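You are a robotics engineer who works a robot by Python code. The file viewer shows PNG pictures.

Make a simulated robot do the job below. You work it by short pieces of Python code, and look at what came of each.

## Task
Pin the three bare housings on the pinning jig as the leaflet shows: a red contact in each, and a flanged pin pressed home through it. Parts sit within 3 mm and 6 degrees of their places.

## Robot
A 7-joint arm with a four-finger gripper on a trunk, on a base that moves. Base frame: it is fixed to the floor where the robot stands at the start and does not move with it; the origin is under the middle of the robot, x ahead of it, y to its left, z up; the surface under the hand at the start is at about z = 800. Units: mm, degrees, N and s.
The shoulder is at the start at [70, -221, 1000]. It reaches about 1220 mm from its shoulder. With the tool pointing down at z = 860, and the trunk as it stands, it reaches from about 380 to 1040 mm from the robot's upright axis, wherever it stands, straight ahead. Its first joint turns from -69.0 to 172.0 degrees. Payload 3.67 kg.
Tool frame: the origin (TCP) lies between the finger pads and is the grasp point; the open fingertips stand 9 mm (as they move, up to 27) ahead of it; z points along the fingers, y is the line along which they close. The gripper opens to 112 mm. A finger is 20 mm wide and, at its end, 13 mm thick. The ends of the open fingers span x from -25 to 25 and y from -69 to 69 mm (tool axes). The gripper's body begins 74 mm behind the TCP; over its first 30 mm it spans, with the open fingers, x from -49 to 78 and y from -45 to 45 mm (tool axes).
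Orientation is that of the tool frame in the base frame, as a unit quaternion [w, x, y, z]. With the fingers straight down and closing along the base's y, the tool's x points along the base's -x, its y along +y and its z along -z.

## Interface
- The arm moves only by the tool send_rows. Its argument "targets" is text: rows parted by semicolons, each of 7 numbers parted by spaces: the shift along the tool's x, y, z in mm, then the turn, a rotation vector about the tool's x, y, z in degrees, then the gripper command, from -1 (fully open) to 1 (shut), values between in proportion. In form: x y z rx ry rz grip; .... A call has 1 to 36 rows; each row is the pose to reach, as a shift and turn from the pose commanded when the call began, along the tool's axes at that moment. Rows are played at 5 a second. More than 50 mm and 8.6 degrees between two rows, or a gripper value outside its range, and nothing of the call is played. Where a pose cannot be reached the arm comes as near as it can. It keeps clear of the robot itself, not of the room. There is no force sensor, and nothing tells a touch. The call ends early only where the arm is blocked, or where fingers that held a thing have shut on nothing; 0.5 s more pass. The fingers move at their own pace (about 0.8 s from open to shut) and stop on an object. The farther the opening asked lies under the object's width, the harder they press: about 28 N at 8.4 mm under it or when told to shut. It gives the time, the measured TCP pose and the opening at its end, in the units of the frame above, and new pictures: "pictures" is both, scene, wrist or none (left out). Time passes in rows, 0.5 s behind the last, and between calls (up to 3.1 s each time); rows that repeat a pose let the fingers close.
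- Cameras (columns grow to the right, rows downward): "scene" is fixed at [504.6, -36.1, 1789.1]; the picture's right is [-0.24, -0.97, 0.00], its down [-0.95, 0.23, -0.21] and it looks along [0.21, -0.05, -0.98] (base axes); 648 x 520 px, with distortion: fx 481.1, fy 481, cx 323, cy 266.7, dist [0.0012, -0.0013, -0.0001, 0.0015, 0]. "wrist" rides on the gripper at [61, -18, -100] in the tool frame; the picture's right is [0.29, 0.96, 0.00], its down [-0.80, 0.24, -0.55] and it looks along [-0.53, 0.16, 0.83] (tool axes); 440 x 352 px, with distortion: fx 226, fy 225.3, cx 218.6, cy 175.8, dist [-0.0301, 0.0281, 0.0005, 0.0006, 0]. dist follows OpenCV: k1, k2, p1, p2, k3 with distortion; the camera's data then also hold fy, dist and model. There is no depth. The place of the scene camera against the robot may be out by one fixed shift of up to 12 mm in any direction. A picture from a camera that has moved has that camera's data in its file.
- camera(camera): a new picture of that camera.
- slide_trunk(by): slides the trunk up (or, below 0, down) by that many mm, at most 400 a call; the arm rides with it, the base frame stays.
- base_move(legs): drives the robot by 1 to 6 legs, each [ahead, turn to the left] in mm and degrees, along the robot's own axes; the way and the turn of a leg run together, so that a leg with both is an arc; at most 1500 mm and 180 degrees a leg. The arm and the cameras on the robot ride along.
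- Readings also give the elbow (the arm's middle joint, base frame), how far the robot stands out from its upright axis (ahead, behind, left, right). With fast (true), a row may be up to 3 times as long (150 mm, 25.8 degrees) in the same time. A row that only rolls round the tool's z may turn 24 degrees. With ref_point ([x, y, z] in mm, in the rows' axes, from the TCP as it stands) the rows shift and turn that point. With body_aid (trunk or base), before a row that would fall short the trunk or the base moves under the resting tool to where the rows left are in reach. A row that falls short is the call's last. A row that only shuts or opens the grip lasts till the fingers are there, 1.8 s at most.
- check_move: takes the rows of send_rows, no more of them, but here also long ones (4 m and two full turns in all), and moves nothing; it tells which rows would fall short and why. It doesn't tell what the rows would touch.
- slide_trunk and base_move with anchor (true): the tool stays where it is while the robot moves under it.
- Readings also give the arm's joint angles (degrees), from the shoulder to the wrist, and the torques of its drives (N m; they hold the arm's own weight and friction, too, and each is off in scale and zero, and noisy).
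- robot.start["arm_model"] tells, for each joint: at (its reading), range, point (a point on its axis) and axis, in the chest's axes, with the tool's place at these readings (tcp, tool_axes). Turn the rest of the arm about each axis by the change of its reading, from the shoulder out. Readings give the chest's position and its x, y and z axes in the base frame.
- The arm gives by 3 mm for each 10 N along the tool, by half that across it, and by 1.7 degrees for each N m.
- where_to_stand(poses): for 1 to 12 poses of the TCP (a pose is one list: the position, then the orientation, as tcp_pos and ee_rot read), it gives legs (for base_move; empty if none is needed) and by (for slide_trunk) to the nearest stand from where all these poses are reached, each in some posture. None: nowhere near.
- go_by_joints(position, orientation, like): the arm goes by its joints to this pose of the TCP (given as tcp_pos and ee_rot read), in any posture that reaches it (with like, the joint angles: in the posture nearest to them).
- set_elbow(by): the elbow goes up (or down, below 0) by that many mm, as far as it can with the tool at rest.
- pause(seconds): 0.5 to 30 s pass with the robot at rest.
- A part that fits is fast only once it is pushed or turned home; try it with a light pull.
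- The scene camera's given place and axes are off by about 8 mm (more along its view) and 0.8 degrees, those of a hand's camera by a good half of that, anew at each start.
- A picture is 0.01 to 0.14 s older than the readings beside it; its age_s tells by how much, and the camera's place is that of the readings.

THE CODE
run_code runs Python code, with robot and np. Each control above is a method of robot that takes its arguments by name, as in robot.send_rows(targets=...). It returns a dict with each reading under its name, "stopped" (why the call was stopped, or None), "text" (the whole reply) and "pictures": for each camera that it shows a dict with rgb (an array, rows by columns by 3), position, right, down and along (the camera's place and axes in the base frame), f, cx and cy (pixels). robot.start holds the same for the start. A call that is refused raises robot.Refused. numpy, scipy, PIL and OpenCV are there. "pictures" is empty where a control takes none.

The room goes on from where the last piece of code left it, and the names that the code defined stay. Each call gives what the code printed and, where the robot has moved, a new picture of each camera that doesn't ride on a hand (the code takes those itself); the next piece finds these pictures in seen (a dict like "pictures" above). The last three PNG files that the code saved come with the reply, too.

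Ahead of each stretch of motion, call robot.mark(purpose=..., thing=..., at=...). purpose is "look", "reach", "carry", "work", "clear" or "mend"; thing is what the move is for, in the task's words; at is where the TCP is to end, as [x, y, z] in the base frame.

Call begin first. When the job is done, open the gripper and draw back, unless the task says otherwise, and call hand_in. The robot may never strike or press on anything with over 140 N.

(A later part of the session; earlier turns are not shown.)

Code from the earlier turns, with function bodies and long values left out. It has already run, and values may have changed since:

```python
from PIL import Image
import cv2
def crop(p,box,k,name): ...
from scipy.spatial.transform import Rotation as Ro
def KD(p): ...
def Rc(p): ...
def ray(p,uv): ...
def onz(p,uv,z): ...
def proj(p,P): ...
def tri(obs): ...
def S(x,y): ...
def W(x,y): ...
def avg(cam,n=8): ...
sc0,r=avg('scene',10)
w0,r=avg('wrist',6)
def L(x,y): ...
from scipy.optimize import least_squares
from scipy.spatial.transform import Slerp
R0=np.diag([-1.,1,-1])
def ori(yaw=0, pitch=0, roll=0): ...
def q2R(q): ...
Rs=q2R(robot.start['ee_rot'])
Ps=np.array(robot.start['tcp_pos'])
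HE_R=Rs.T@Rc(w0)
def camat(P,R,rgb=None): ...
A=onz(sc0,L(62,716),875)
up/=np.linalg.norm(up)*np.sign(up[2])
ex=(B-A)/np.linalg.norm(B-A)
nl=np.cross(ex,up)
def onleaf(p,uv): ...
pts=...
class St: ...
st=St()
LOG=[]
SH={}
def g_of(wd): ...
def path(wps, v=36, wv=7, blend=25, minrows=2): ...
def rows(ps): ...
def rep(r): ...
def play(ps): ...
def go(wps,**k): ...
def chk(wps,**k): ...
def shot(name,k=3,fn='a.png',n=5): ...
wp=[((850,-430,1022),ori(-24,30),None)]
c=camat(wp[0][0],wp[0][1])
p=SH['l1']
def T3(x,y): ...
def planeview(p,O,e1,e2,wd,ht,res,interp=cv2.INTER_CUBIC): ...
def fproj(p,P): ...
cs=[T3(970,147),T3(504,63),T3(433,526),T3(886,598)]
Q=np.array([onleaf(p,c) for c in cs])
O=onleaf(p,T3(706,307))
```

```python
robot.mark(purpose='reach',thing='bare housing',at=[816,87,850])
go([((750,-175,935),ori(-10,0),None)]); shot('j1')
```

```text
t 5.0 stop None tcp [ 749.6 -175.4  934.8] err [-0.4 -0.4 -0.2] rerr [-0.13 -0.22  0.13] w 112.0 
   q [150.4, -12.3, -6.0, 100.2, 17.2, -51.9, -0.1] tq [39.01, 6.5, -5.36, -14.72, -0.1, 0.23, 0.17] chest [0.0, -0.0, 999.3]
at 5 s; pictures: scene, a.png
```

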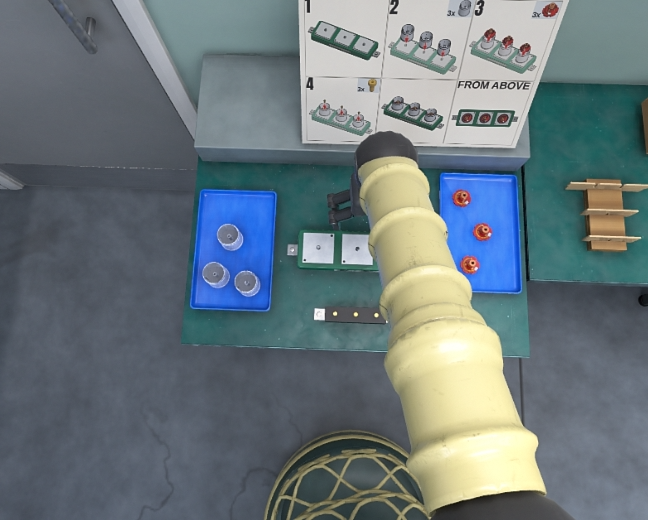

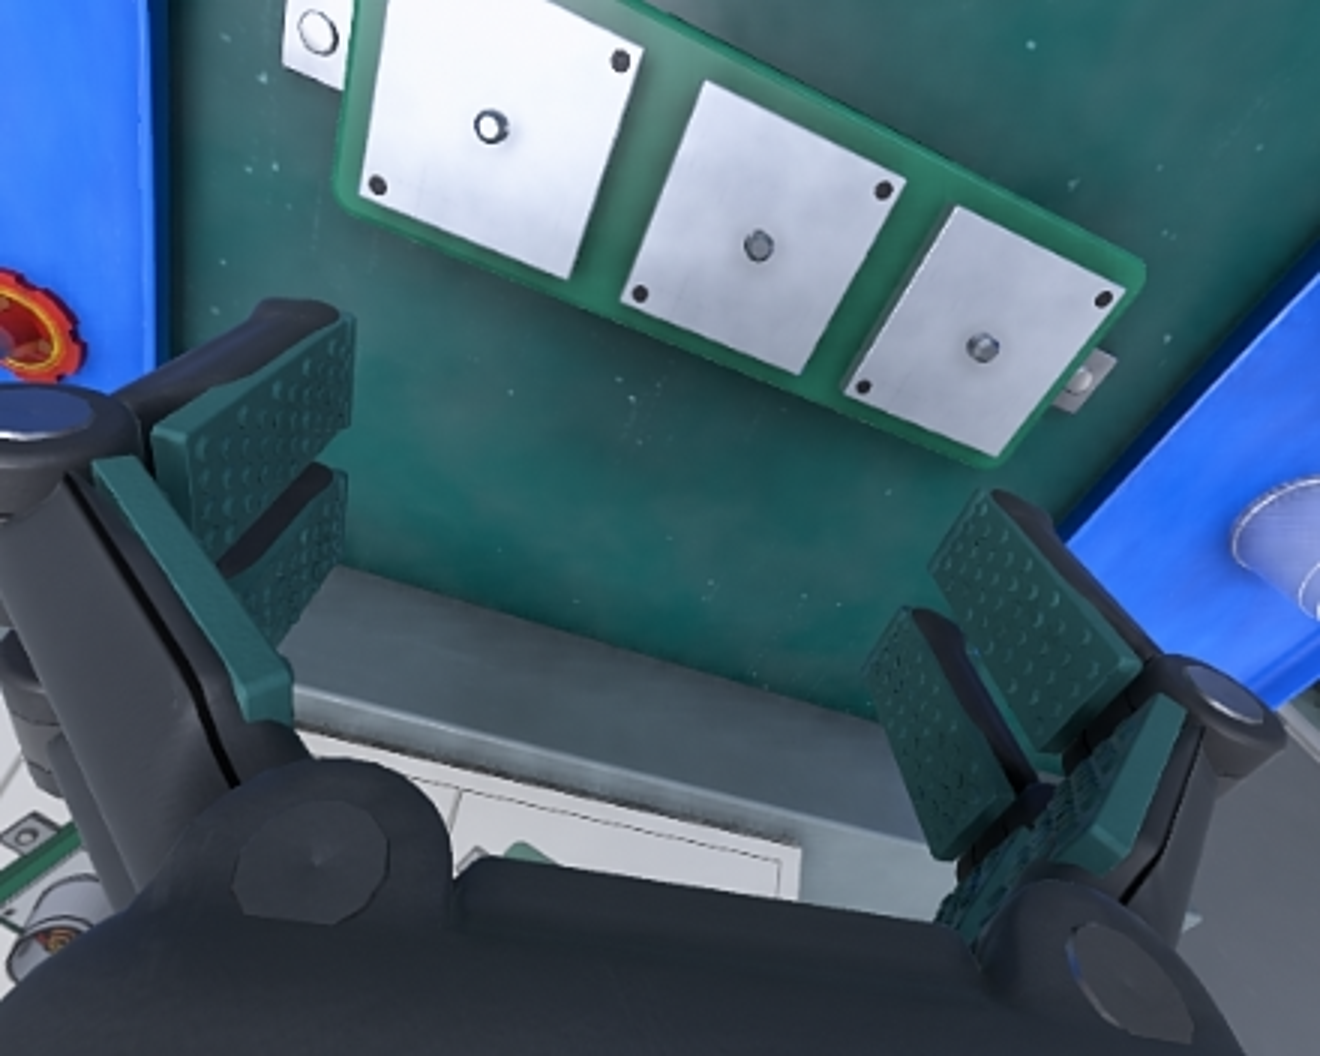

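```python
robot.mark(purpose='reach',thing='bare housing',at=[712,72,850])
wp=[((712,70,930),ori(25,0),None)]
chk(wp)
go(wp); shot('h1')
```

```text
every row is in reach
t 7.2 stop None tcp [713.   70.1 929.8] err [ 1.   0.1 -0.2] rerr [-0.06 -0.25 -0.04] w 112.0 
   q [150.1, -12.1, 21.7, 96.6, -1.3, -51.2, 0.6] tq [39.05, 14.36, 0.3, -14.71, -0.1, -0.26, 0.17] chest [0.1, 0.3, 999.8]
at 7 s; pictures: scene, a.png
```

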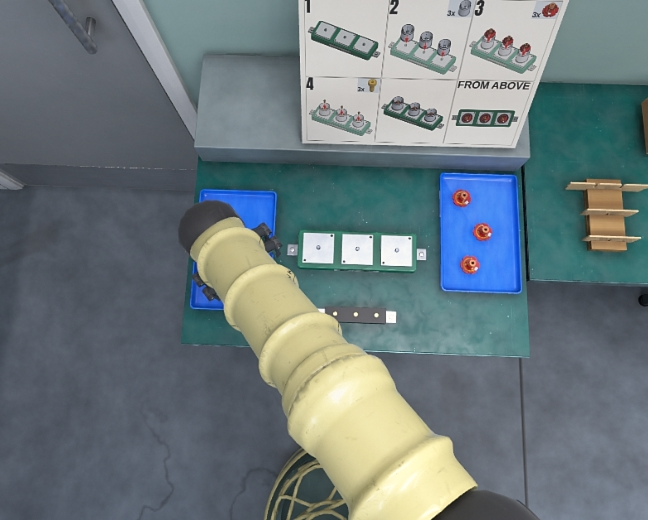

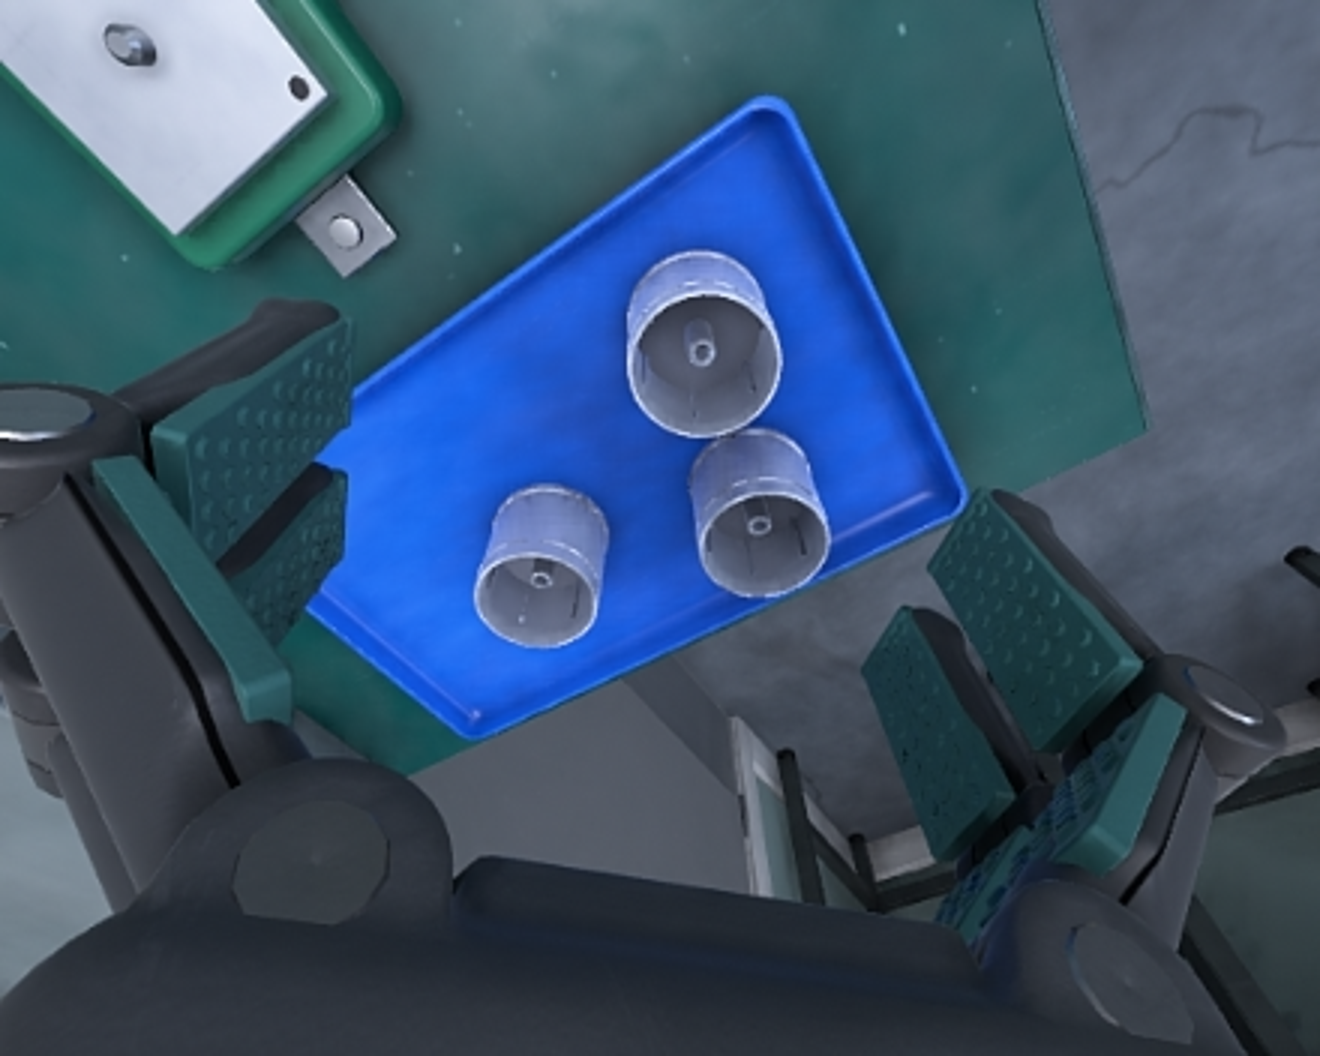

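```python
for n,p in SH.items():
    print(n,p['R'].T@(p['position']-p['P']),p['Rcmd'].T@(p['position']-p['Pc']), Ro.from_matrix((p['R'].T@Rc(p))@HE_R.T).as_rotvec(degrees=True),Ro.from_matrix((p['Rcmd'].T@Rc(p))@HE_R.T).as_rotvec(degrees=True))
ct=dict(w0);ct.update(position=np.array([61,-18,-100.]),right=HE_R[:,0],down=HE_R[:,1],along=HE_R[:,2])
for y in(-56,56):
    print([(proj(ct,(x,y,9))[0]*3+1).round() for x in (25,5,-5,-25)])
def zoom(p,box,k,name,marks=None,grid=10):
    from PIL import ImageDraw
    im=Image.fromarray(p['rgb']).crop(box);im=im.resize((im.width*k,im.height*k),Image.BICUBIC);d=ImageDraw.Draw(im)
    for x in range(-(-box[0]//grid)*grid,box[2],grid):
        X=(x-box[0]+.5)*k;d.line([X,0,X,8],fill='yellow');d.text((X+2,8),str(x),fill='yellow')
    for y in range(-(-box[1]//grid)*grid,box[3],grid):
        Y=(y-box[1]+.5)*k;d.line([0,Y,8,Y],fill='yellow');d.text((10,Y-4),str(y),fill='yellow')
    if marks is not None:
        for u,v in marks:
            X=(u-box[0]+.5)*k;Y=(v-box[1]+.5)*k;d.ellipse([X-1.5,Y-1.5,X+1.5,Y+1.5],fill='red')
    if name: im.save(name)
    return im
zoom(SH['l1'],(40,90,140,220),8,'a.png');zoom(SH['l1'],(275,150,395,295),8,'b.png');zoom(SH['h1'],(150,75,290,225),8,'c.png')
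```

```text
s0 [ 59.1  -19.3  -99.08] [ 58.9 -19.3 -99.2] [0. 0. 0.] [0.   0.11 0.  ]
l1 [ 60.42 -17.12 -98.56] [ 60.4  -15.91 -98.61] [ 0.03  0.2  -0.04] [0.01 0.26 0.21]
j1 [ 60.31 -19.26 -99.82] [ 61.01 -19.69 -99.4 ] [-0.01  0.14  0.03] [ 0.09 -0.1  -0.1 ]
h1 [ 60.86 -18.01 -98.16] [ 60.26 -18.02 -97.8 ] [-0.01  0.04  0.  ] [ 0.15 -0.16  0.04]
[array([354., 264.]), array([348., 382.]), array([346., 433.]), array([341., 523.])]
[array([993., 451.]), array([937., 538.]), array([912., 577.]), array([868., 646.])]
at 7 s; pictures: a.png, b.png, c.png
```

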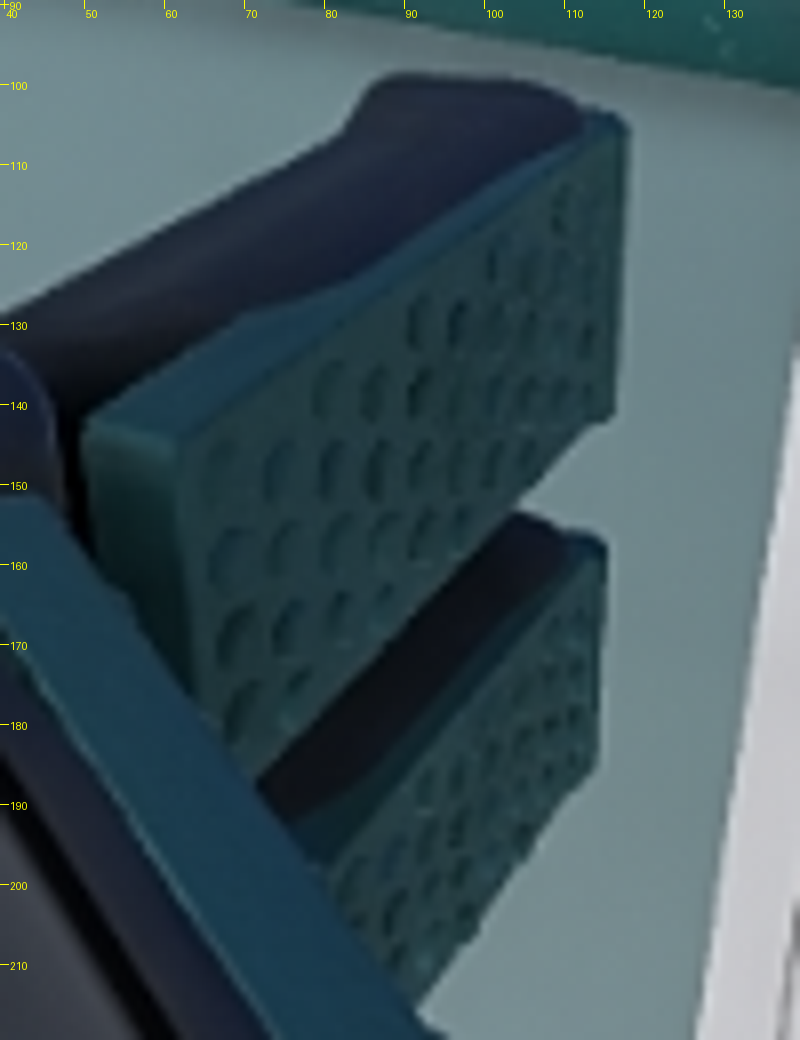

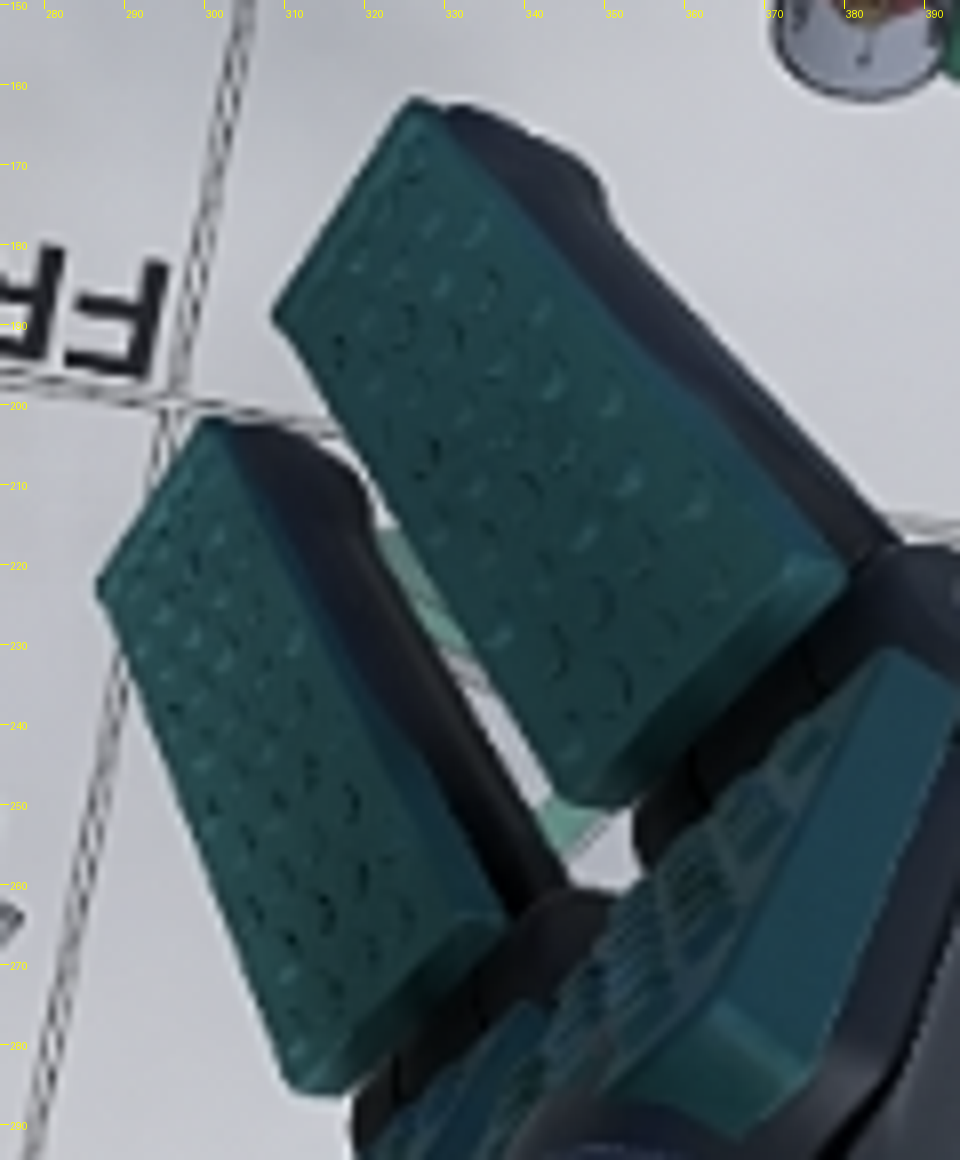

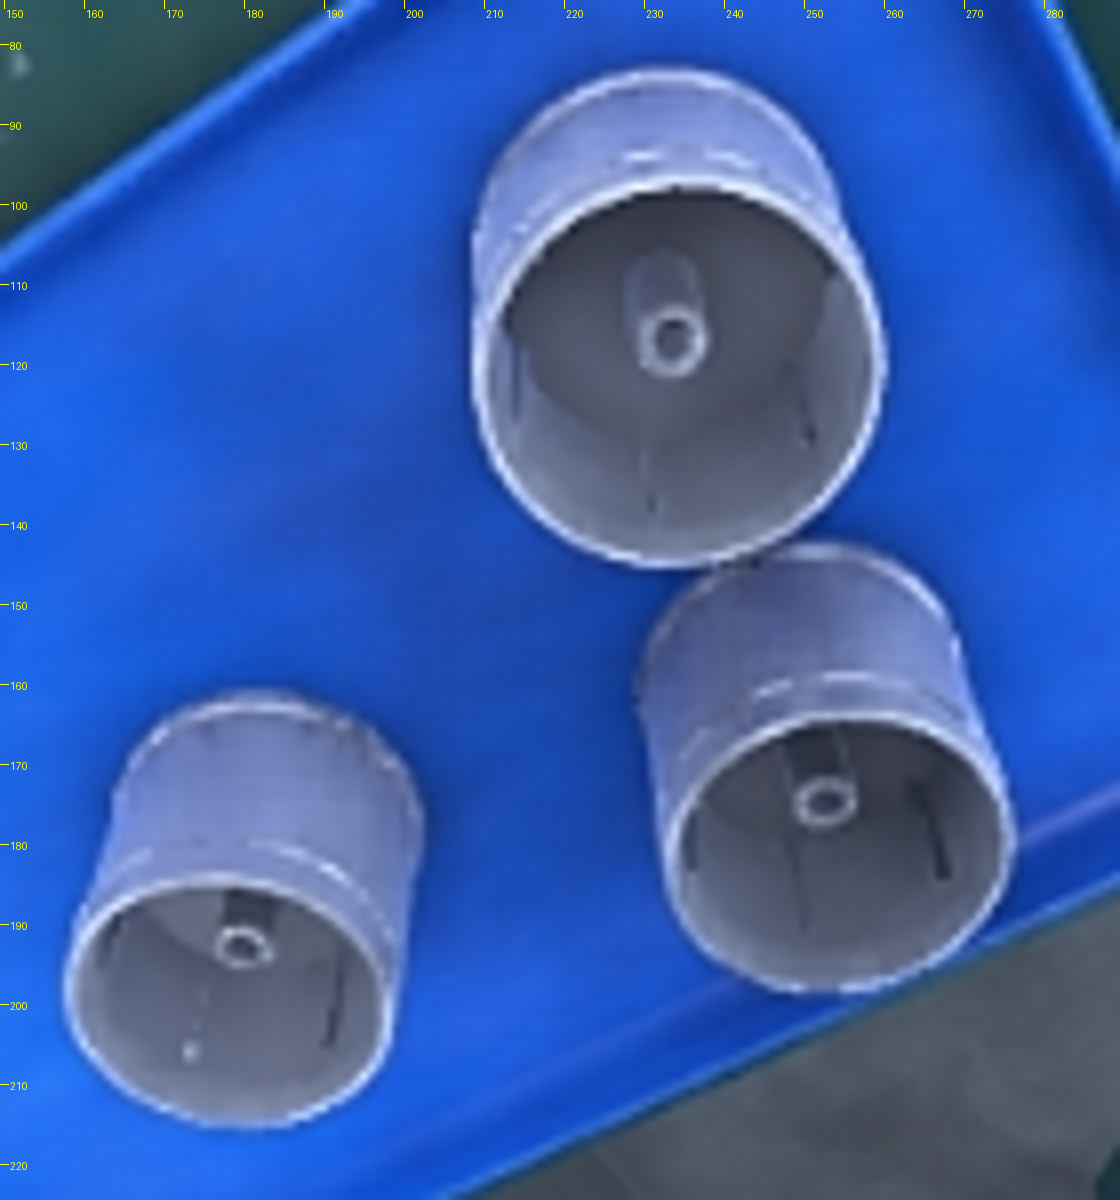

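```python
def blob(p,uv,r=5,dark=True):
    g=p['rgb'].astype(float).mean(2);u,v=uv
    for it in range(4):
        x0,y0=int(round(u)),int(round(v));R=int(r)+1
        ys,xs=np.mgrid[max(0,y0-R):y0+R+1,max(0,x0-R):x0+R+1];a=g[ys,xs]*(1 if dark else -1)
        m=np.hypot(xs-u,ys-v)<=r
        lo=a[np.hypot(xs-u,ys-v)<=max(1,r*.5)].min();hi=np.percentile(a[m],85)
        wt=np.clip((lo+.75*(hi-lo)-a)/(.5*(hi-lo)),0,1)*m
        u,v=(wt*xs).sum()/wt.sum(),(wt*ys).sum()/wt.sum()
    return (u,v)
SH['sc']=sc0
OB=[] # (shot,name,uv,sigma)
def ob(s,n,uv,sg=.5,r=None):
    if r: 
        u2=blob(SH[s],uv,r)
        if np.hypot(*(np.array(u2)-uv))>1.2: print('moved',s,n,np.array(u2)-uv)
        uv=u2
    OB.append((s,n,np.array(uv,float),sg))
for n,a,b in [('a1',(499,400),(1103,299)),('b1',(607,302),(864,386)),('a2',(656,406),(883,189)),('b2',(763,308),(640,293)),('a3',(813,411),(620,61)),('b3',(919,314),(377,185))]:
    ob('sc',n,S(*a),.3,1.8);ob('j1',n,T3(*b),.2,4)
ob('h1','a1',T3(298,87),.2,5.5)
for n,a,b in [('p1',(553,348),(985,348)),('p2',(710,354),(759,245)),('p3',(868,359),(489,126))]:
    ob('sc',n,S(*a),.5);ob('j1',n,T3(*b),.4)
ob('h1','p1',T3(122,41),.7);ob('s0','p3',W(616,341),.7)
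for n,a,b in [('FL1',(488,411),(1127,290)),('BL1',(495,292),(997,457)),('FR1',(613,414),(957,206)),('BR1',(617,295),(844,392)),('FL2',(645,417),(907,180)),('BL2',(649,296),(800,375)),('FR2',(772,420),(706,80)),('BR2',(773,299),(620,300)),('FL3',(803,422),(644,48)),('BL3',(805,301),(568,279)),('BR3',(928,305),(358,193))]:
    ob('sc',n,S(*a),.6);ob('j1',n,T3(*b),.5)
ob('h1','FL1',T3(328,95));ob('h1','BL1',T3(176,235))
ob('s0','BR3',W(571,347),.7);ob('s0','FR3',W(613,301),.7)
ob('h1','boltL',T3(344,231));ob('j1','boltL',T3(1081,380),1);ob('sc','boltL',S(449,358))
ob('j1','boltR',T3(317,31));ob('sc','boltR',S(966,377));ob('s0','boltR',W(569,301))
def S10(x,y): return (195+(x+.5)/10-.5,215+(y+.5)/10-.5)
for n,a,b in [('T3',(233.5,117),(517,678)),('T2',(252.5,174.6),(198,591)),('T1',(179.8,192.7),(339,211))]:
    ob('h1',n,a,.3);ob('sc',n,S10(*b),.3)
for n,a,b in [('c1',(1137,141),(433,362)),('c2',(1222,277),(437,291)),('c3',(1171,411),(507,246)),('pin3',(786,621),(748,254)),('pin2',(703,617),(776,276)),('pin1',(620,614),(802,296)),('rbolt',(845,628),(714,227))]:
    ob('sc',n,S(*a));ob('s0',n,W(*b))
for n,a,b,c in [('L1',(476,33),(1128,738),(313,414)),('L2',(972,148),(768,718),(437,473)),('L3',(888,601),(826,398),None),('L4',(433,528),(1217,405),None),('L5',(504,63),(1108,726),(320,423))]:
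    ob('l1',n,T3(*a),.5);ob('sc',n,L(*b),.7)
    if c: ob('s0',n,W(*c),.7)
ob('j1','L6',T3(801,847),.7);ob('sc','L6',L(62,716),.7);ob('j1','L7',T3(460,790),.7);ob('sc','L7',L(424,708),.7);ob('s0','L7',W(536,515),.7)
FING=[((25,-1),(118.2,105)),((5,-1),(116.3,141.5)),((-5,-1),(115.4,157.5)),((-25,-1),(114.2,185)),((25,1),(325.7,161.3)),((5,1),(308,189)),((-5,1),(299.8,201.5)),((-25,1),(286.2,223))]
HE_R0=Ro.from_matrix([p['R'].T@Rc(p) for n,p in SH.items() if n!='sc']).mean().as_matrix();HE_t0=np.array([60.6,-18.2,-99.6])
def rv(v): return Ro.from_rotvec(np.array(v,float),degrees=True).as_matrix()
def mk(p,pos,M):
    c=dict(p);c.update(position=pos,right=M[:,0],down=M[:,1],along=M[:,2]);return c
def jigpt(J,n):
    x,y,yaw,z,pitch,s,h,ph=J
    f=np.array([np.cos(np.radians(yaw)),np.sin(np.radians(yaw)),0]);l=np.array([-f[1],f[0],0]);c=np.array([x,y,z])+l*pitch*(2-int(n[-1]))
    k=n[:-1]
    return c+{'a':-s*f+s*l,'b':s*f-s*l,'p':np.array([0,0,ph]),'o':np.zeros(3),'FL':-h*f+h*l,'BL':h*f+h*l,'FR':-h*f-h*l,'BR':h*f-h*l}[k]
def isj(n): return n[:-1] in('a','b','p','FL','BL','FR','BR')
def tcp_est(p):
    Pm=(p['P']+p['position']-p['R']@HE_t0+p['Pc'])/3
    return Pm,Ro.from_matrix([p['R'],p['Rcmd']]).mean().as_matrix()
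def BA(usef=True,verbose=True):
    global HR,Ht,J,PT,CAM,TCP
    shots=sorted({o[0] for o in OB if o[0]!='sc'});names=sorted({o[1] for o in OB if not isj(o[1])})
    X0=[tri([(SH[o[0]],o[2]) for o in OB if o[1]==n])[0] for n in names]
    x0=np.r_[np.zeros(12),[728,-163,-16,830,80,26,31,6],[56,9,0],np.zeros(6*len(shots)),np.ravel(X0)]
    TE={s:tcp_est(SH[s]) for s in shots}
    def un(x):
        HR=rv(x[3:6])@HE_R0;Ht=HE_t0+x[:3];C={'sc':mk(sc0,sc0['position']+x[6:9],rv(x[9:12])@Rc(sc0))};T={}
        for i,s in enumerate(shots):
            d=x[23+6*i:29+6*i];P=TE[s][0]+d[:3];R=rv(d[3:])@TE[s][1];C[s]=mk(SH[s],P+R@Ht,R@HR);T[s]=(P,R)
        return HR,Ht,x[12:20],dict(zip(names,x[23+6*len(shots):].reshape(-1,3))),C,T
    by={s:[o for o in OB if o[0]==s] for s in shots+['sc']}
    def f(x):
        HR,Ht,J,PT,C,T=un(x);r=[]
        for s,os_ in by.items():
            P=np.array([jigpt(J,o[1]) if isj(o[1]) else PT[o[1]] for o in os_])
            r.append(((fproj(C[s],P)-[o[2] for o in os_])/np.array([o[3] for o in os_])[:,None]).ravel())
        ct=mk(w0,Ht,HR)
        e=x[22]
        Pf=np.array([[a[0]+(-e if abs(a[0])>10 else e)*np.sign(a[0]),a[1]*x[20],x[21]] for a,u in FING])
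        r.append((fproj(ct,Pf)-[u for a,u in FING]).ravel()/.5*usef)
        r+= [x[:3]/4,x[3:6]/.5,x[6:9]/10,x[9:12]/.8,[(x[20]-56)/.4,(x[21]-9)/.7,e/.5],(x[23:23+6*len(shots)].reshape(-1,6)/[.4,.4,.4,.12,.12,.12]).ravel()]
        return np.concatenate(r)
    s=least_squares(f,x0,loss='soft_l1',f_scale=2);HR,Ht,J,PT,CAM,TCP=un(s.x);sd=np.sqrt(np.diag(np.linalg.inv(s.jac.T@s.jac)))
    print('rms',np.sqrt(np.mean(s.fun**2)),'HE',s.x[:6],'sd',sd[:6],'\nscene',s.x[6:12],'\nJ',J,sd[12:20],'fing',s.x[20:23])
    if verbose:
        i=0
        for sn,os_ in by.items():
            for o in os_:
                if np.abs(s.fun[i:i+2]).max()>2.5: print('  out',sn,o[1],s.fun[i:i+2]*o[3])
                i+=2
        print('fing res',s.fun[i:i+16]*.5)
        for i,sn in enumerate(shots): print(sn,s.x[23+6*i:29+6*i])
        print({k:v.round(1).tolist() for k,v in PT.items()})
BA(False,False);BA(True)
```

```text
rms 0.4743698617101043 HE [ 5.18 -0.78 -3.65 -0.27 -0.11  0.24] sd [1.8  1.54 2.02 0.15 0.21 0.14] 
scene [  2.72  -3.26 -20.86   0.83   0.43   0.21] 
J [ 718.26 -148.98  -15.86  829.06   78.54   26.2    30.85    4.94] [1.71 1.46 0.16 2.17 0.3  0.11 0.14 0.54] fing [56.  9. -0.]
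rms 0.5166900698421976 HE [ 8.07 -1.26 -0.01 -0.33 -0.22  0.22] sd [0.46 0.38 0.88 0.12 0.18 0.09] 
scene [  2.13  -1.61 -26.34   0.68   0.5    0.23] 
J [ 715.88 -149.3   -15.82  826.39   78.24   26.1    30.73    4.88] [0.65 0.41 0.11 1.16 0.21 0.08 0.11 0.53] fing [56.12  8.56  0.07]
fing res [-0.04 -0.18  0.03 -0.31  0.14 -0.12  0.03  0.32 -0.14  0.49  0.   -0.02
  0.22 -0.19 -0.2  -0.08]
h1 [-0.02  0.19 -0.07  0.05 -0.01  0.01]
j1 [ 0.24 -0.35  0.09 -0.05 -0.07  0.  ]
l1 [-0.16  0.18 -0.05  0.01  0.03  0.02]
s0 [-0.06 -0.04  0.05 -0.    0.04  0.02]
{'L1': [829.8, -495.2, 877.7], 'L2': [869.6, -360.3, 883.2], 'L3': [937.9, -376.2, 992.5], 'L4': [899.8, -505.4, 994.8], 'L5': [834.9, -487.2, 883.6], 'L6': [941.9, -91.3, 873.8], 'L7': [906.4, -230.1, 882.0], 'T1': [802.5, 94.7, 832.3], 'T2': [732.7, 137.4, 832.4], 'T3': [700.6, 79.5, 833.2], 'boltL': [751.4, -21.9, 805.6], 'boltR': [679.2, -277.0, 803.2], 'c1': [774.8, -390.6, 823.1], 'c2': [694.8, -410.1, 824.9], 'c3': [634.5, -364.0, 827.3], 'pin1': [601.9, -75.0, 823.1], 'pin2': [591.1, -113.9, 824.2], 'pin3': [580.0, -152.8, 824.2], 'rbolt': [570.7, -182.8, 803.6]}
at 7 s; pictures: none, as the robot has not moved
```

```python
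from scipy.ndimage import map_coordinates, gaussian_filter1d
def samp(img,uv): return map_coordinates(img,[uv[...,1],uv[...,0]],order=3,mode='nearest')
def circ(C,r,a,ax=np.eye(3)): 
    a=np.radians(np.atleast_1d(a));return np.array(C)+(np.stack([np.cos(a),np.sin(a),0*a],-1)*np.array(r)[...,None])@ax.T
def ringpts(c,C,r,img=None,span=2.5,mode='ridge',angs=np.arange(0,360,6)):
    if img is None: img=c['rgb'][...,0].astype(float)
    rs=r+np.linspace(-span,span,61);out=[]
    UV=np.array([fproj(c,circ(C,rs,np.full(61,a))) for a in angs]);V=samp(img,UV)
    for uv,v in zip(UV,V):
        v=gaussian_filter1d(v,2,order=0 if mode in('ridge','valley') else 1,mode='nearest')
        if mode in('fall','valley'): v=-v
        i=v.argmax()
        if 2<i<58: out.append(uv[i])
    return np.array(out)
def onzs(c,uvs,z):
    K,D=KD(c);n=cv2.undistortPoints(np.array(uvs,float).reshape(-1,1,2),K,D)[:,0];d=np.c_[n,np.ones(len(n))]@Rc(c).T
    return c['position']+d*((z-c['position'][2])/d[:,2])[:,None]
def fitring(c,C,r,it=3,span=2.5,fixr=False,**k):
    C=np.array(C,float)
    for i in range(it):
        uv=ringpts(c,C,r,span=span if i<it-1 else min(span,1.2),**k);P=onzs(c,uv,C[2])[:,:2]
        r0=r
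        s=least_squares(lambda x:np.r_[np.hypot(*(P-x[:2]).T)-(r0 if fixr else x[2]),1e-4*(x[2]-r0)],[C[0],C[1],r],loss='cauchy',f_scale=.2);C[:2]=s.x[:2];r=s.x[2]
    return C,r,np.median(np.abs(s.fun)),uv
def top(c,C,wd=60,res=12,name=None,gain=1):
    im=planeview(c,C,(0,-1,0),(-1,0,0),wd,wd,res)
    im=np.clip(im.astype(float)*gain,0,255).astype(np.uint8)
    if name: Image.fromarray(im).save(name)
    return im
c=CAM['h1'];mk_=[]
for n,uv in [('T3',(234.3,121.5)),('T2',(254.3,182)),('T1',(178,200))]:
    for z in (846,850,854):
        C,r,e,u=fitring(c,onz(c,uv,z),21);C2,r2,e2,_=fitring(CAM['sc'],C,21,span=3);print(n,C,round(r,2),round(e,2),'scene',C2,round(r2,2),'tube',PT[n])
    mk_+=list(u)
zoom(SH['h1'],(150,75,290,225),8,'c.png',mk_)
```

```text
T3 [700.7   79.52 846.  ] 20.92 0.05 scene [700.26  79.12 846.  ] 20.73 tube [700.62  79.46 833.15]
T3 [699.76  78.29 850.  ] 20.46 0.05 scene [699.4  78.6 850. ] 20.64 tube [700.62  79.46 833.15]
T3 [698.84  77.07 854.  ] 20.0 0.04 scene [698.55  78.08 854.  ] 20.55 tube [700.62  79.46 833.15]
T2 [732.13 137.13 846.  ] 20.96 0.11 scene [732.04 136.37 846.  ] 20.98 tube [732.67 137.36 832.42]
T2 [730.5  134.64 850.  ] 20.5 0.1 scene [731.05 135.61 850.  ] 20.88 tube [732.67 137.36 832.42]
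T2 [728.89 132.16 854.  ] 20.04 0.11 scene [730.06 134.85 854.  ] 20.79 tube [732.67 137.36 832.42]
T1 [801.78  94.45 846.  ] 20.9 0.07 scene [801.4   94.05 846.  ] 20.85 tube [802.51  94.69 832.3 ]
T1 [798.64  92.9  850.  ] 20.44 0.08 scene [800.12  93.48 850.  ] 20.76 tube [802.51  94.69 832.3 ]
T1 [795.5   91.35 854.  ] 19.98 0.07 scene [798.83  92.89 854.  ] 20.67 tube [802.51  94.69 832.3 ]
at 7 s; pictures: c.png
```

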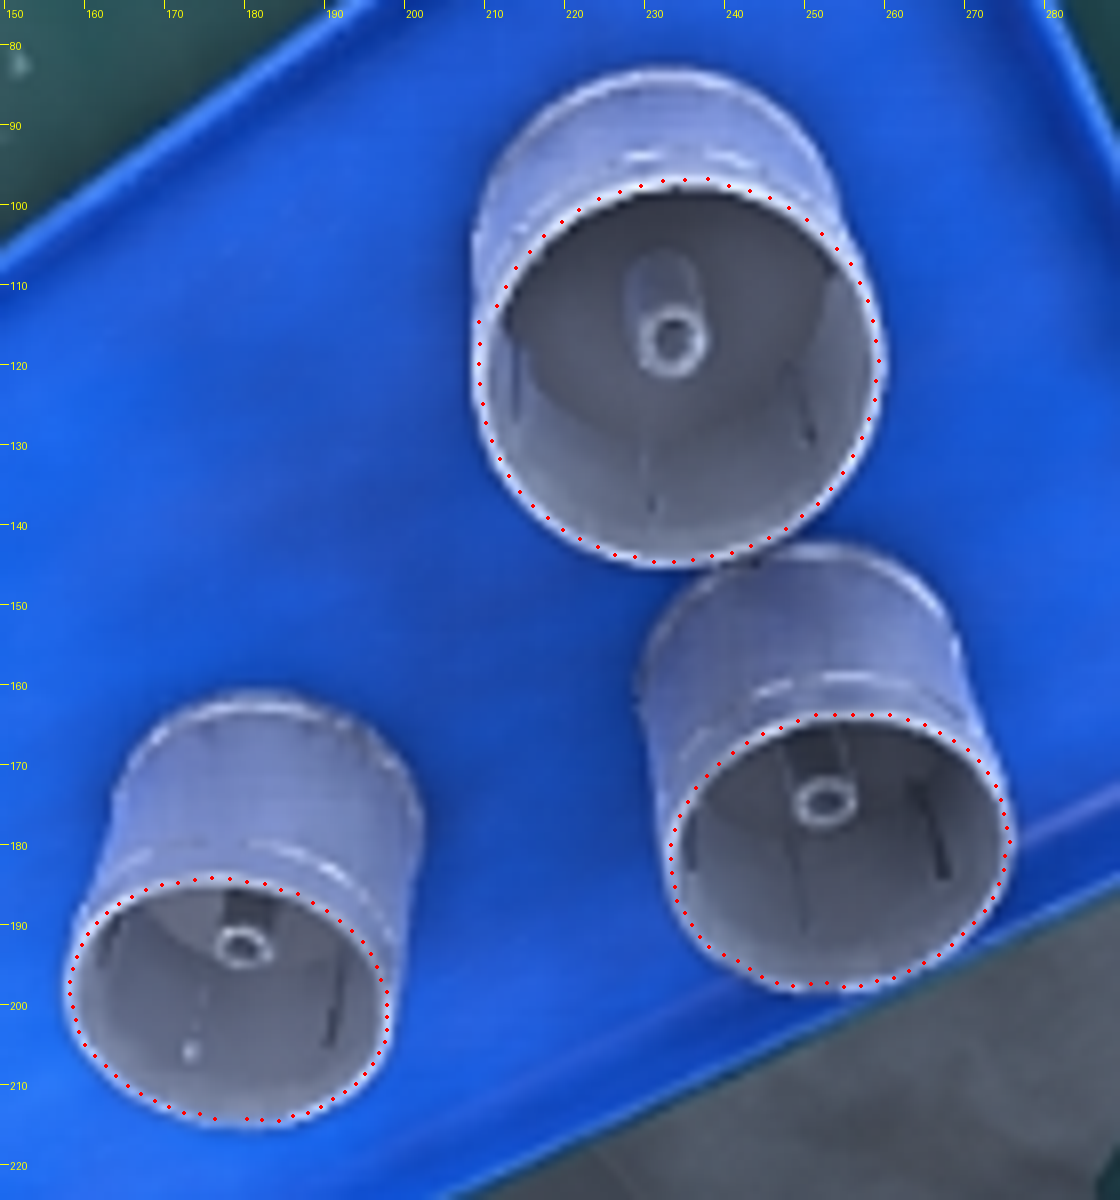

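```python
from PIL import ImageDraw
def unwrap(c,C,r,a0=-60,a1=180,dz=44,ka=6,kz=7,ax=np.eye(3),gain=1.5):
    a=np.radians(np.arange(a0,a1,1/ka));z=-np.arange(0,dz,1/kz);Aa,Z=np.meshgrid(a,z)
    P=np.array(C)+np.stack([r*np.cos(Aa),r*np.sin(Aa),Z],-1)@ax.T
    uv=fproj(c,P.reshape(-1,3)).reshape(Z.shape+(2,)).astype(np.float32)
    im=Image.fromarray(np.clip(cv2.remap(c['rgb'],uv[...,0],uv[...,1],cv2.INTER_CUBIC)*gain,0,255).astype(np.uint8));d=ImageDraw.Draw(im)
    for x in range(a0,a1,10): d.line([(x-a0)*ka,0,(x-a0)*ka,10],fill='red');d.text(((x-a0)*ka+2,10),str(x),fill='red')
    for y in range(0,dz,5): d.text((0,y*kz),str(y),fill='red')
    return im
def vstack(ims,name):
    o=Image.new('RGB',(max(i.width for i in ims),sum(i.height for i in ims)));y=0
    for i in ims:o.paste(i,(0,y));y+=i.height
    o.save(name)
def hstack(ims,name):
    ims=[Image.fromarray(i) if isinstance(i,np.ndarray) else i for i in ims]
    o=Image.new('RGB',(sum(i.width for i in ims),max(i.height for i in ims)));y=0
    for i in ims:o.paste(i,(y,0));y+=i.width
    o.save(name)
HS={}
for n,uv in [('T3',(234.3,121.5)),('T2',(254.3,182)),('T1',(178,200))]:
    HS[n]=fitring(c,onz(c,uv,845.3),21)[0]
print(HS)
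print(fitring(c,HS['T3'],20.2,span=1,mode='rise')[:3],fitring(c,HS['T3'],21.8,span=1,mode='fall')[:3])
vstack([unwrap(c,HS[n],19.5) for n in HS],'a.png')
def cylang(c,uv,C,r):
    d=ray(c,uv);o=c['position']-C;a=d[:2]@d[:2];b=o[:2]@d[:2];t=(-b+np.sqrt(b*b-a*(o[:2]@o[:2]-r*r)))/a;P=o+t*d;return round(np.degrees(np.arctan2(P[1],P[0])),1),round(P[2],1)
for n,us in [('T3',[(214,126.5),(231,138.5),(251,130)]),('T2',[(236,183.5),(250,191),(267.5,184.5)]),('T1',[(162.5,195),(173.3,205.8),(190.6,205.5)])]:
    for dz in (8,10,12):
        P=onzs(c,us,845.3-dz)-HS[n];print(n,dz,np.degrees(np.arctan2(P[:,1],P[:,0])),np.hypot(P[:,0],P[:,1]))
for z in (800,802,804): print(z,[np.hypot(*(onz(c,u,z)-HS[n])[:2]).round(1) for n,u in[('T3',(233,82.8)),('T2',(252,142)),('T1',(181,160.6))]])
```

```text
{'T3': array([700.85,  79.74, 845.3 ]), 'T2': array([732.41, 137.56, 845.3 ]), 'T1': array([802.33,  94.72, 845.3 ])}
(array([700.94,  79.82, 845.3 ]), np.float64(20.370327435562317), np.float64(0.06829856132160828)) (array([700.95,  79.82, 845.3 ]), np.float64(21.673287744912432), np.float64(0.06860990618167406))
T3 8 [-26.85  35.63  98.53] [18.75 18.72 18.9 ]
T3 10 [-24.68  36.27  96.99] [19.09 19.62 19.61]
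T3 12 [-22.58  36.84  95.57] [19.46 20.52 20.35]
T2 8 [-24.02  34.87 100.62] [19.26 18.1  18.25]
T2 10 [-19.95  36.43  97.74] [19.74 19.61 19.5 ]
T2 12 [-16.08  37.77  95.21] [20.3  21.14 20.78]
T1 8 [-50.72  12.43  79.27] [18.28 17.05 18.32]
T1 10 [-45.76  13.65  75.35] [18.92 18.86 19.57]
T1 12 [-41.16  14.66  71.9 ] [19.69 20.68 20.89]
800 [np.float64(22.6), np.float64(22.0), np.float64(22.3)]
802 [np.float64(23.0), np.float64(23.0), np.float64(23.4)]
804 [np.float64(23.4), np.float64(23.9), np.float64(24.5)]
at 7 s; pictures: a.png
```

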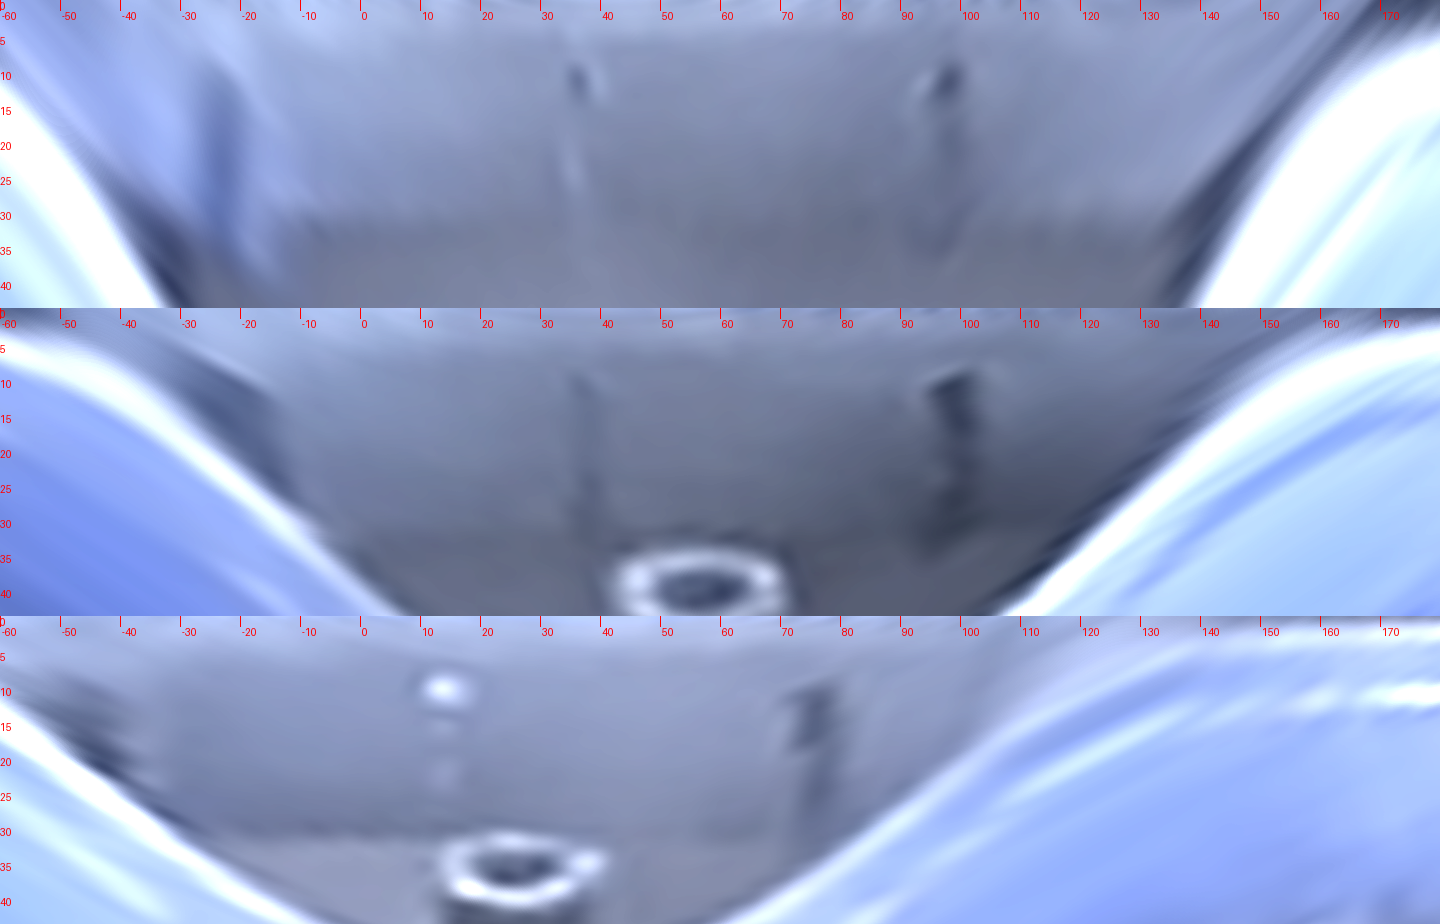

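```python
RIB={'T3':36.5,'T2':37.5,'T1':14.}
def cam(p):
    P,R=tcp_est(p);return mk(p,P+R@Ht,R@HR)
def camc(p): return mk(p,p['Pc']+p['Rcmd']@Ht,p['Rcmd']@HR)
def camt(p): return mk(p,Ht,HR)
h=HS['T3']
robot.mark(purpose='reach',thing='bare housing',at=[h[0],h[1],846])
go([((h[0],h[1],888),ori(32),g_of(62),18),((h[0],h[1],846),None,None,16)]); p=shot('h3a')
print(fitring(cam(p),h,21)[:3],fitring(camt(p),(0,0,.7),21)[:3])
```

```text
t 8.9 stop None tcp [700.7  79.4 845.7] err [-0.15 -0.34 -0.3 ] rerr [-0.14  0.08  0.05] w 62.1 
   q [144.9, -13.3, 22.5, 99.6, -3.8, -43.4, -3.4] tq [40.0, 15.5, 0.9, -13.34, 0.01, -0.14, 0.11] chest [0.0, 0.5, 999.8]
(array([701.68,  79.99, 845.3 ]), np.float64(21.062206972363548), np.float64(0.06300430938265222)) (array([-1.15, -0.16,  0.7 ]), np.float64(21.17458327356089), np.float64(0.0882589153338671))
at 9 s; pictures: scene, a.png
```

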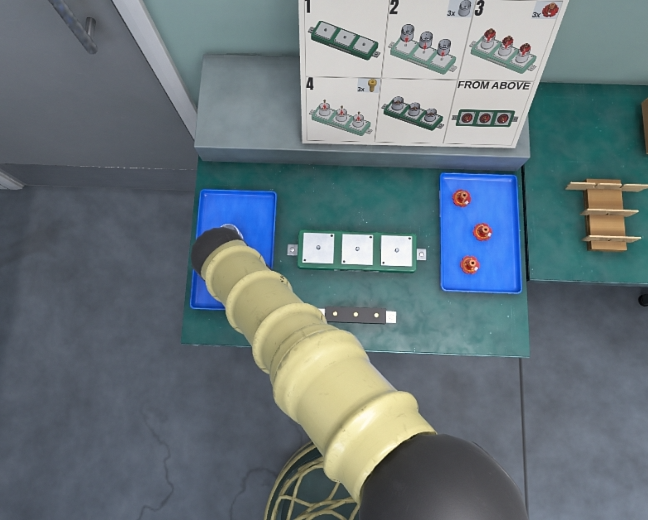

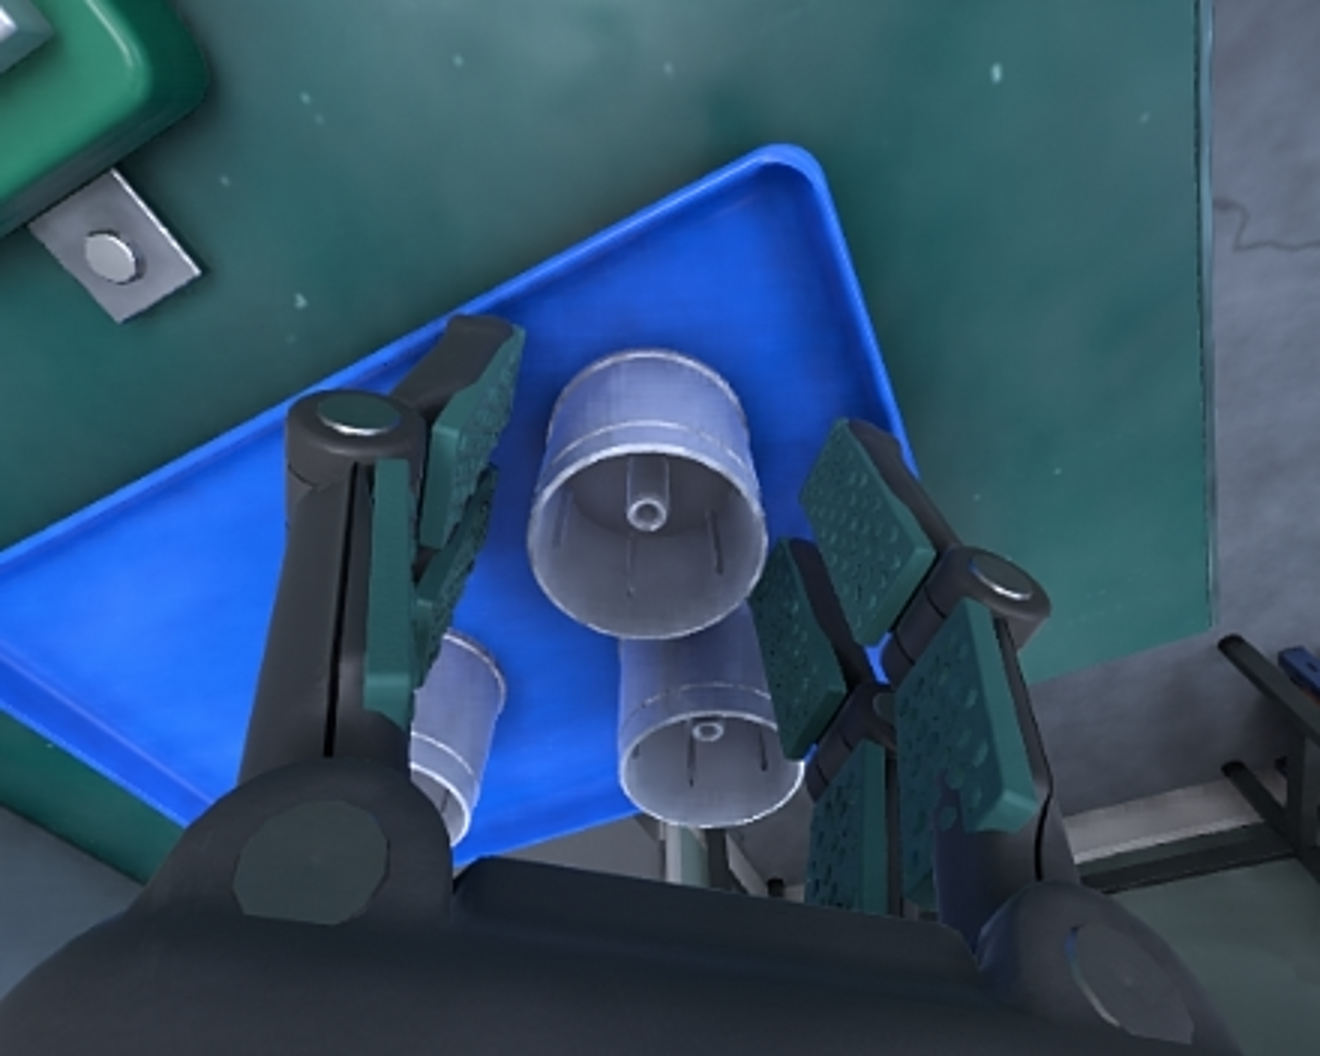

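```python
def grip(wd,dP=(0,0,0),n=1):
    return play([(st.P+np.array(dP),st.R,g_of(wd))]*n)
for n,a,b in [('k1',(901,29),(996,72)),('k2',(457,248),(300,301)),('k3',(554,74),(458,61)),('k4',(686,59),(668,68)),('k5',(457,105),(305,98))]:
    ob('h1',n,blob(SH['h1'],T3(*a),3,False),.3);ob('h3a',n,blob(SH['h3a'],T3(*b),4,False),.3)
for n,a,b in [('e1',(398,237),(202,272)),('e2',(345,278),(121,323))]:
    ob('h1',n,T3(*a));ob('h3a',n,T3(*b))
ob('j1','e1',T3(1118,360),.7);ob('j1','e2',T3(1072,415),.7)
ob('h3a','boltL',T3(108,257));ob('h3a','T3',T3(647,512),.3);ob('h3a','T2',T3(708,730),.4)
ct=camt(p)
def ony(c,uv,y):
    d=ray(c,uv);o=c['position'];return o+d*(y-o[1])/d[1]
for uv,y in [((524,329),-31),((843,418),31),((798,495),31),((781,539),31)]: print(ony(ct,T3(*uv),y),onz(ct,T3(*uv),24))
grip(36.5); p=shot('h3b'); BA()
```

```text
[ 26.2 -31.   20. ] [ 24.78 -31.39  24.  ]
[26.32 31.   20.26] [24.99 32.58 24.  ]
[ 5.93 31.   23.91] [ 5.88 31.04 24.  ]
[-4.45 31.   21.78] [-5.79 31.92 24.  ]
t 9.7 stop None tcp [700.9  79.3 845.6] err [ 0.05 -0.44 -0.4 ] rerr [-0.14  0.08  0.05] w 42.2 
   q [144.9, -13.3, 22.5, 99.6, -3.8, -43.4, -3.4] tq [39.53, 15.48, 0.97, -13.08, 0.02, -0.19, 0.14] chest [0.0, 0.5, 999.8]
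rms 0.4889901502609182 HE [ 8.16 -1.2   0.12 -0.32 -0.28  0.24] sd [0.45 0.35 0.86 0.11 0.17 0.09] 
scene [  1.86  -0.76 -26.87   0.64   0.46   0.21] 
J [ 716.12 -149.29  -15.83  826.34   78.23   26.09   30.73    4.89] [0.58 0.37 0.1  1.09 0.18 0.07 0.1  0.53] fing [56.09  8.56  0.07]
fing res [-0.08 -0.17  0.02 -0.29  0.14 -0.11  0.05  0.32 -0.13  0.48  0.   -0.03
  0.22 -0.2  -0.21 -0.1 ]
h1 [ 0.13  0.15  0.    0.05 -0.06 -0.02]
h3a [-0.21  0.01 -0.08 -0.    0.02  0.01]
j1 [ 0.33 -0.33  0.12 -0.04 -0.07  0.01]
l1 [-0.15  0.19 -0.05  0.01  0.03  0.02]
s0 [-0.08 -0.03  0.04  0.    0.06  0.02]
{'L1': [829.9, -495.2, 877.8], 'L2': [869.8, -360.4, 883.3], 'L3': [938.0, -376.2, 992.5], 'L4': [899.8, -505.4, 994.9], 'L5': [835.0, -487.2, 883.8], 'L6': [942.0, -91.3, 874.1], 'L7': [906.6, -230.1, 882.2], 'T1': [802.6, 94.5, 832.9], 'T2': [732.6, 136.9, 833.5], 'T3': [701.0, 79.4, 833.1], 'boltL': [751.8, -21.9, 805.9], 'boltR': [679.5, -276.9, 803.1], 'c1': [775.0, -390.6, 823.2], 'c2': [695.0, -410.1, 824.9], 'c3': [634.7, -363.9, 827.1], 'e1': [743.8, -9.5, 801.4], 'e2': [766.5, -15.8, 801.3], 'k1': [604.9, 68.1, 795.3], 'k2': [735.5, 6.5, 798.5], 'k3': [677.2, 1.6, 798.1], 'k4': [649.9, 27.3, 805.6], 'k5': [702.7, -13.4, 797.8], 'pin1': [602.2, -74.9, 823.0], 'pin2': [591.4, -113.9, 824.1], 'pin3': [580.3, -152.7, 824.0], 'rbolt': [570.9, -182.7, 803.4]}
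at 10 s; pictures: scene, a.png
```

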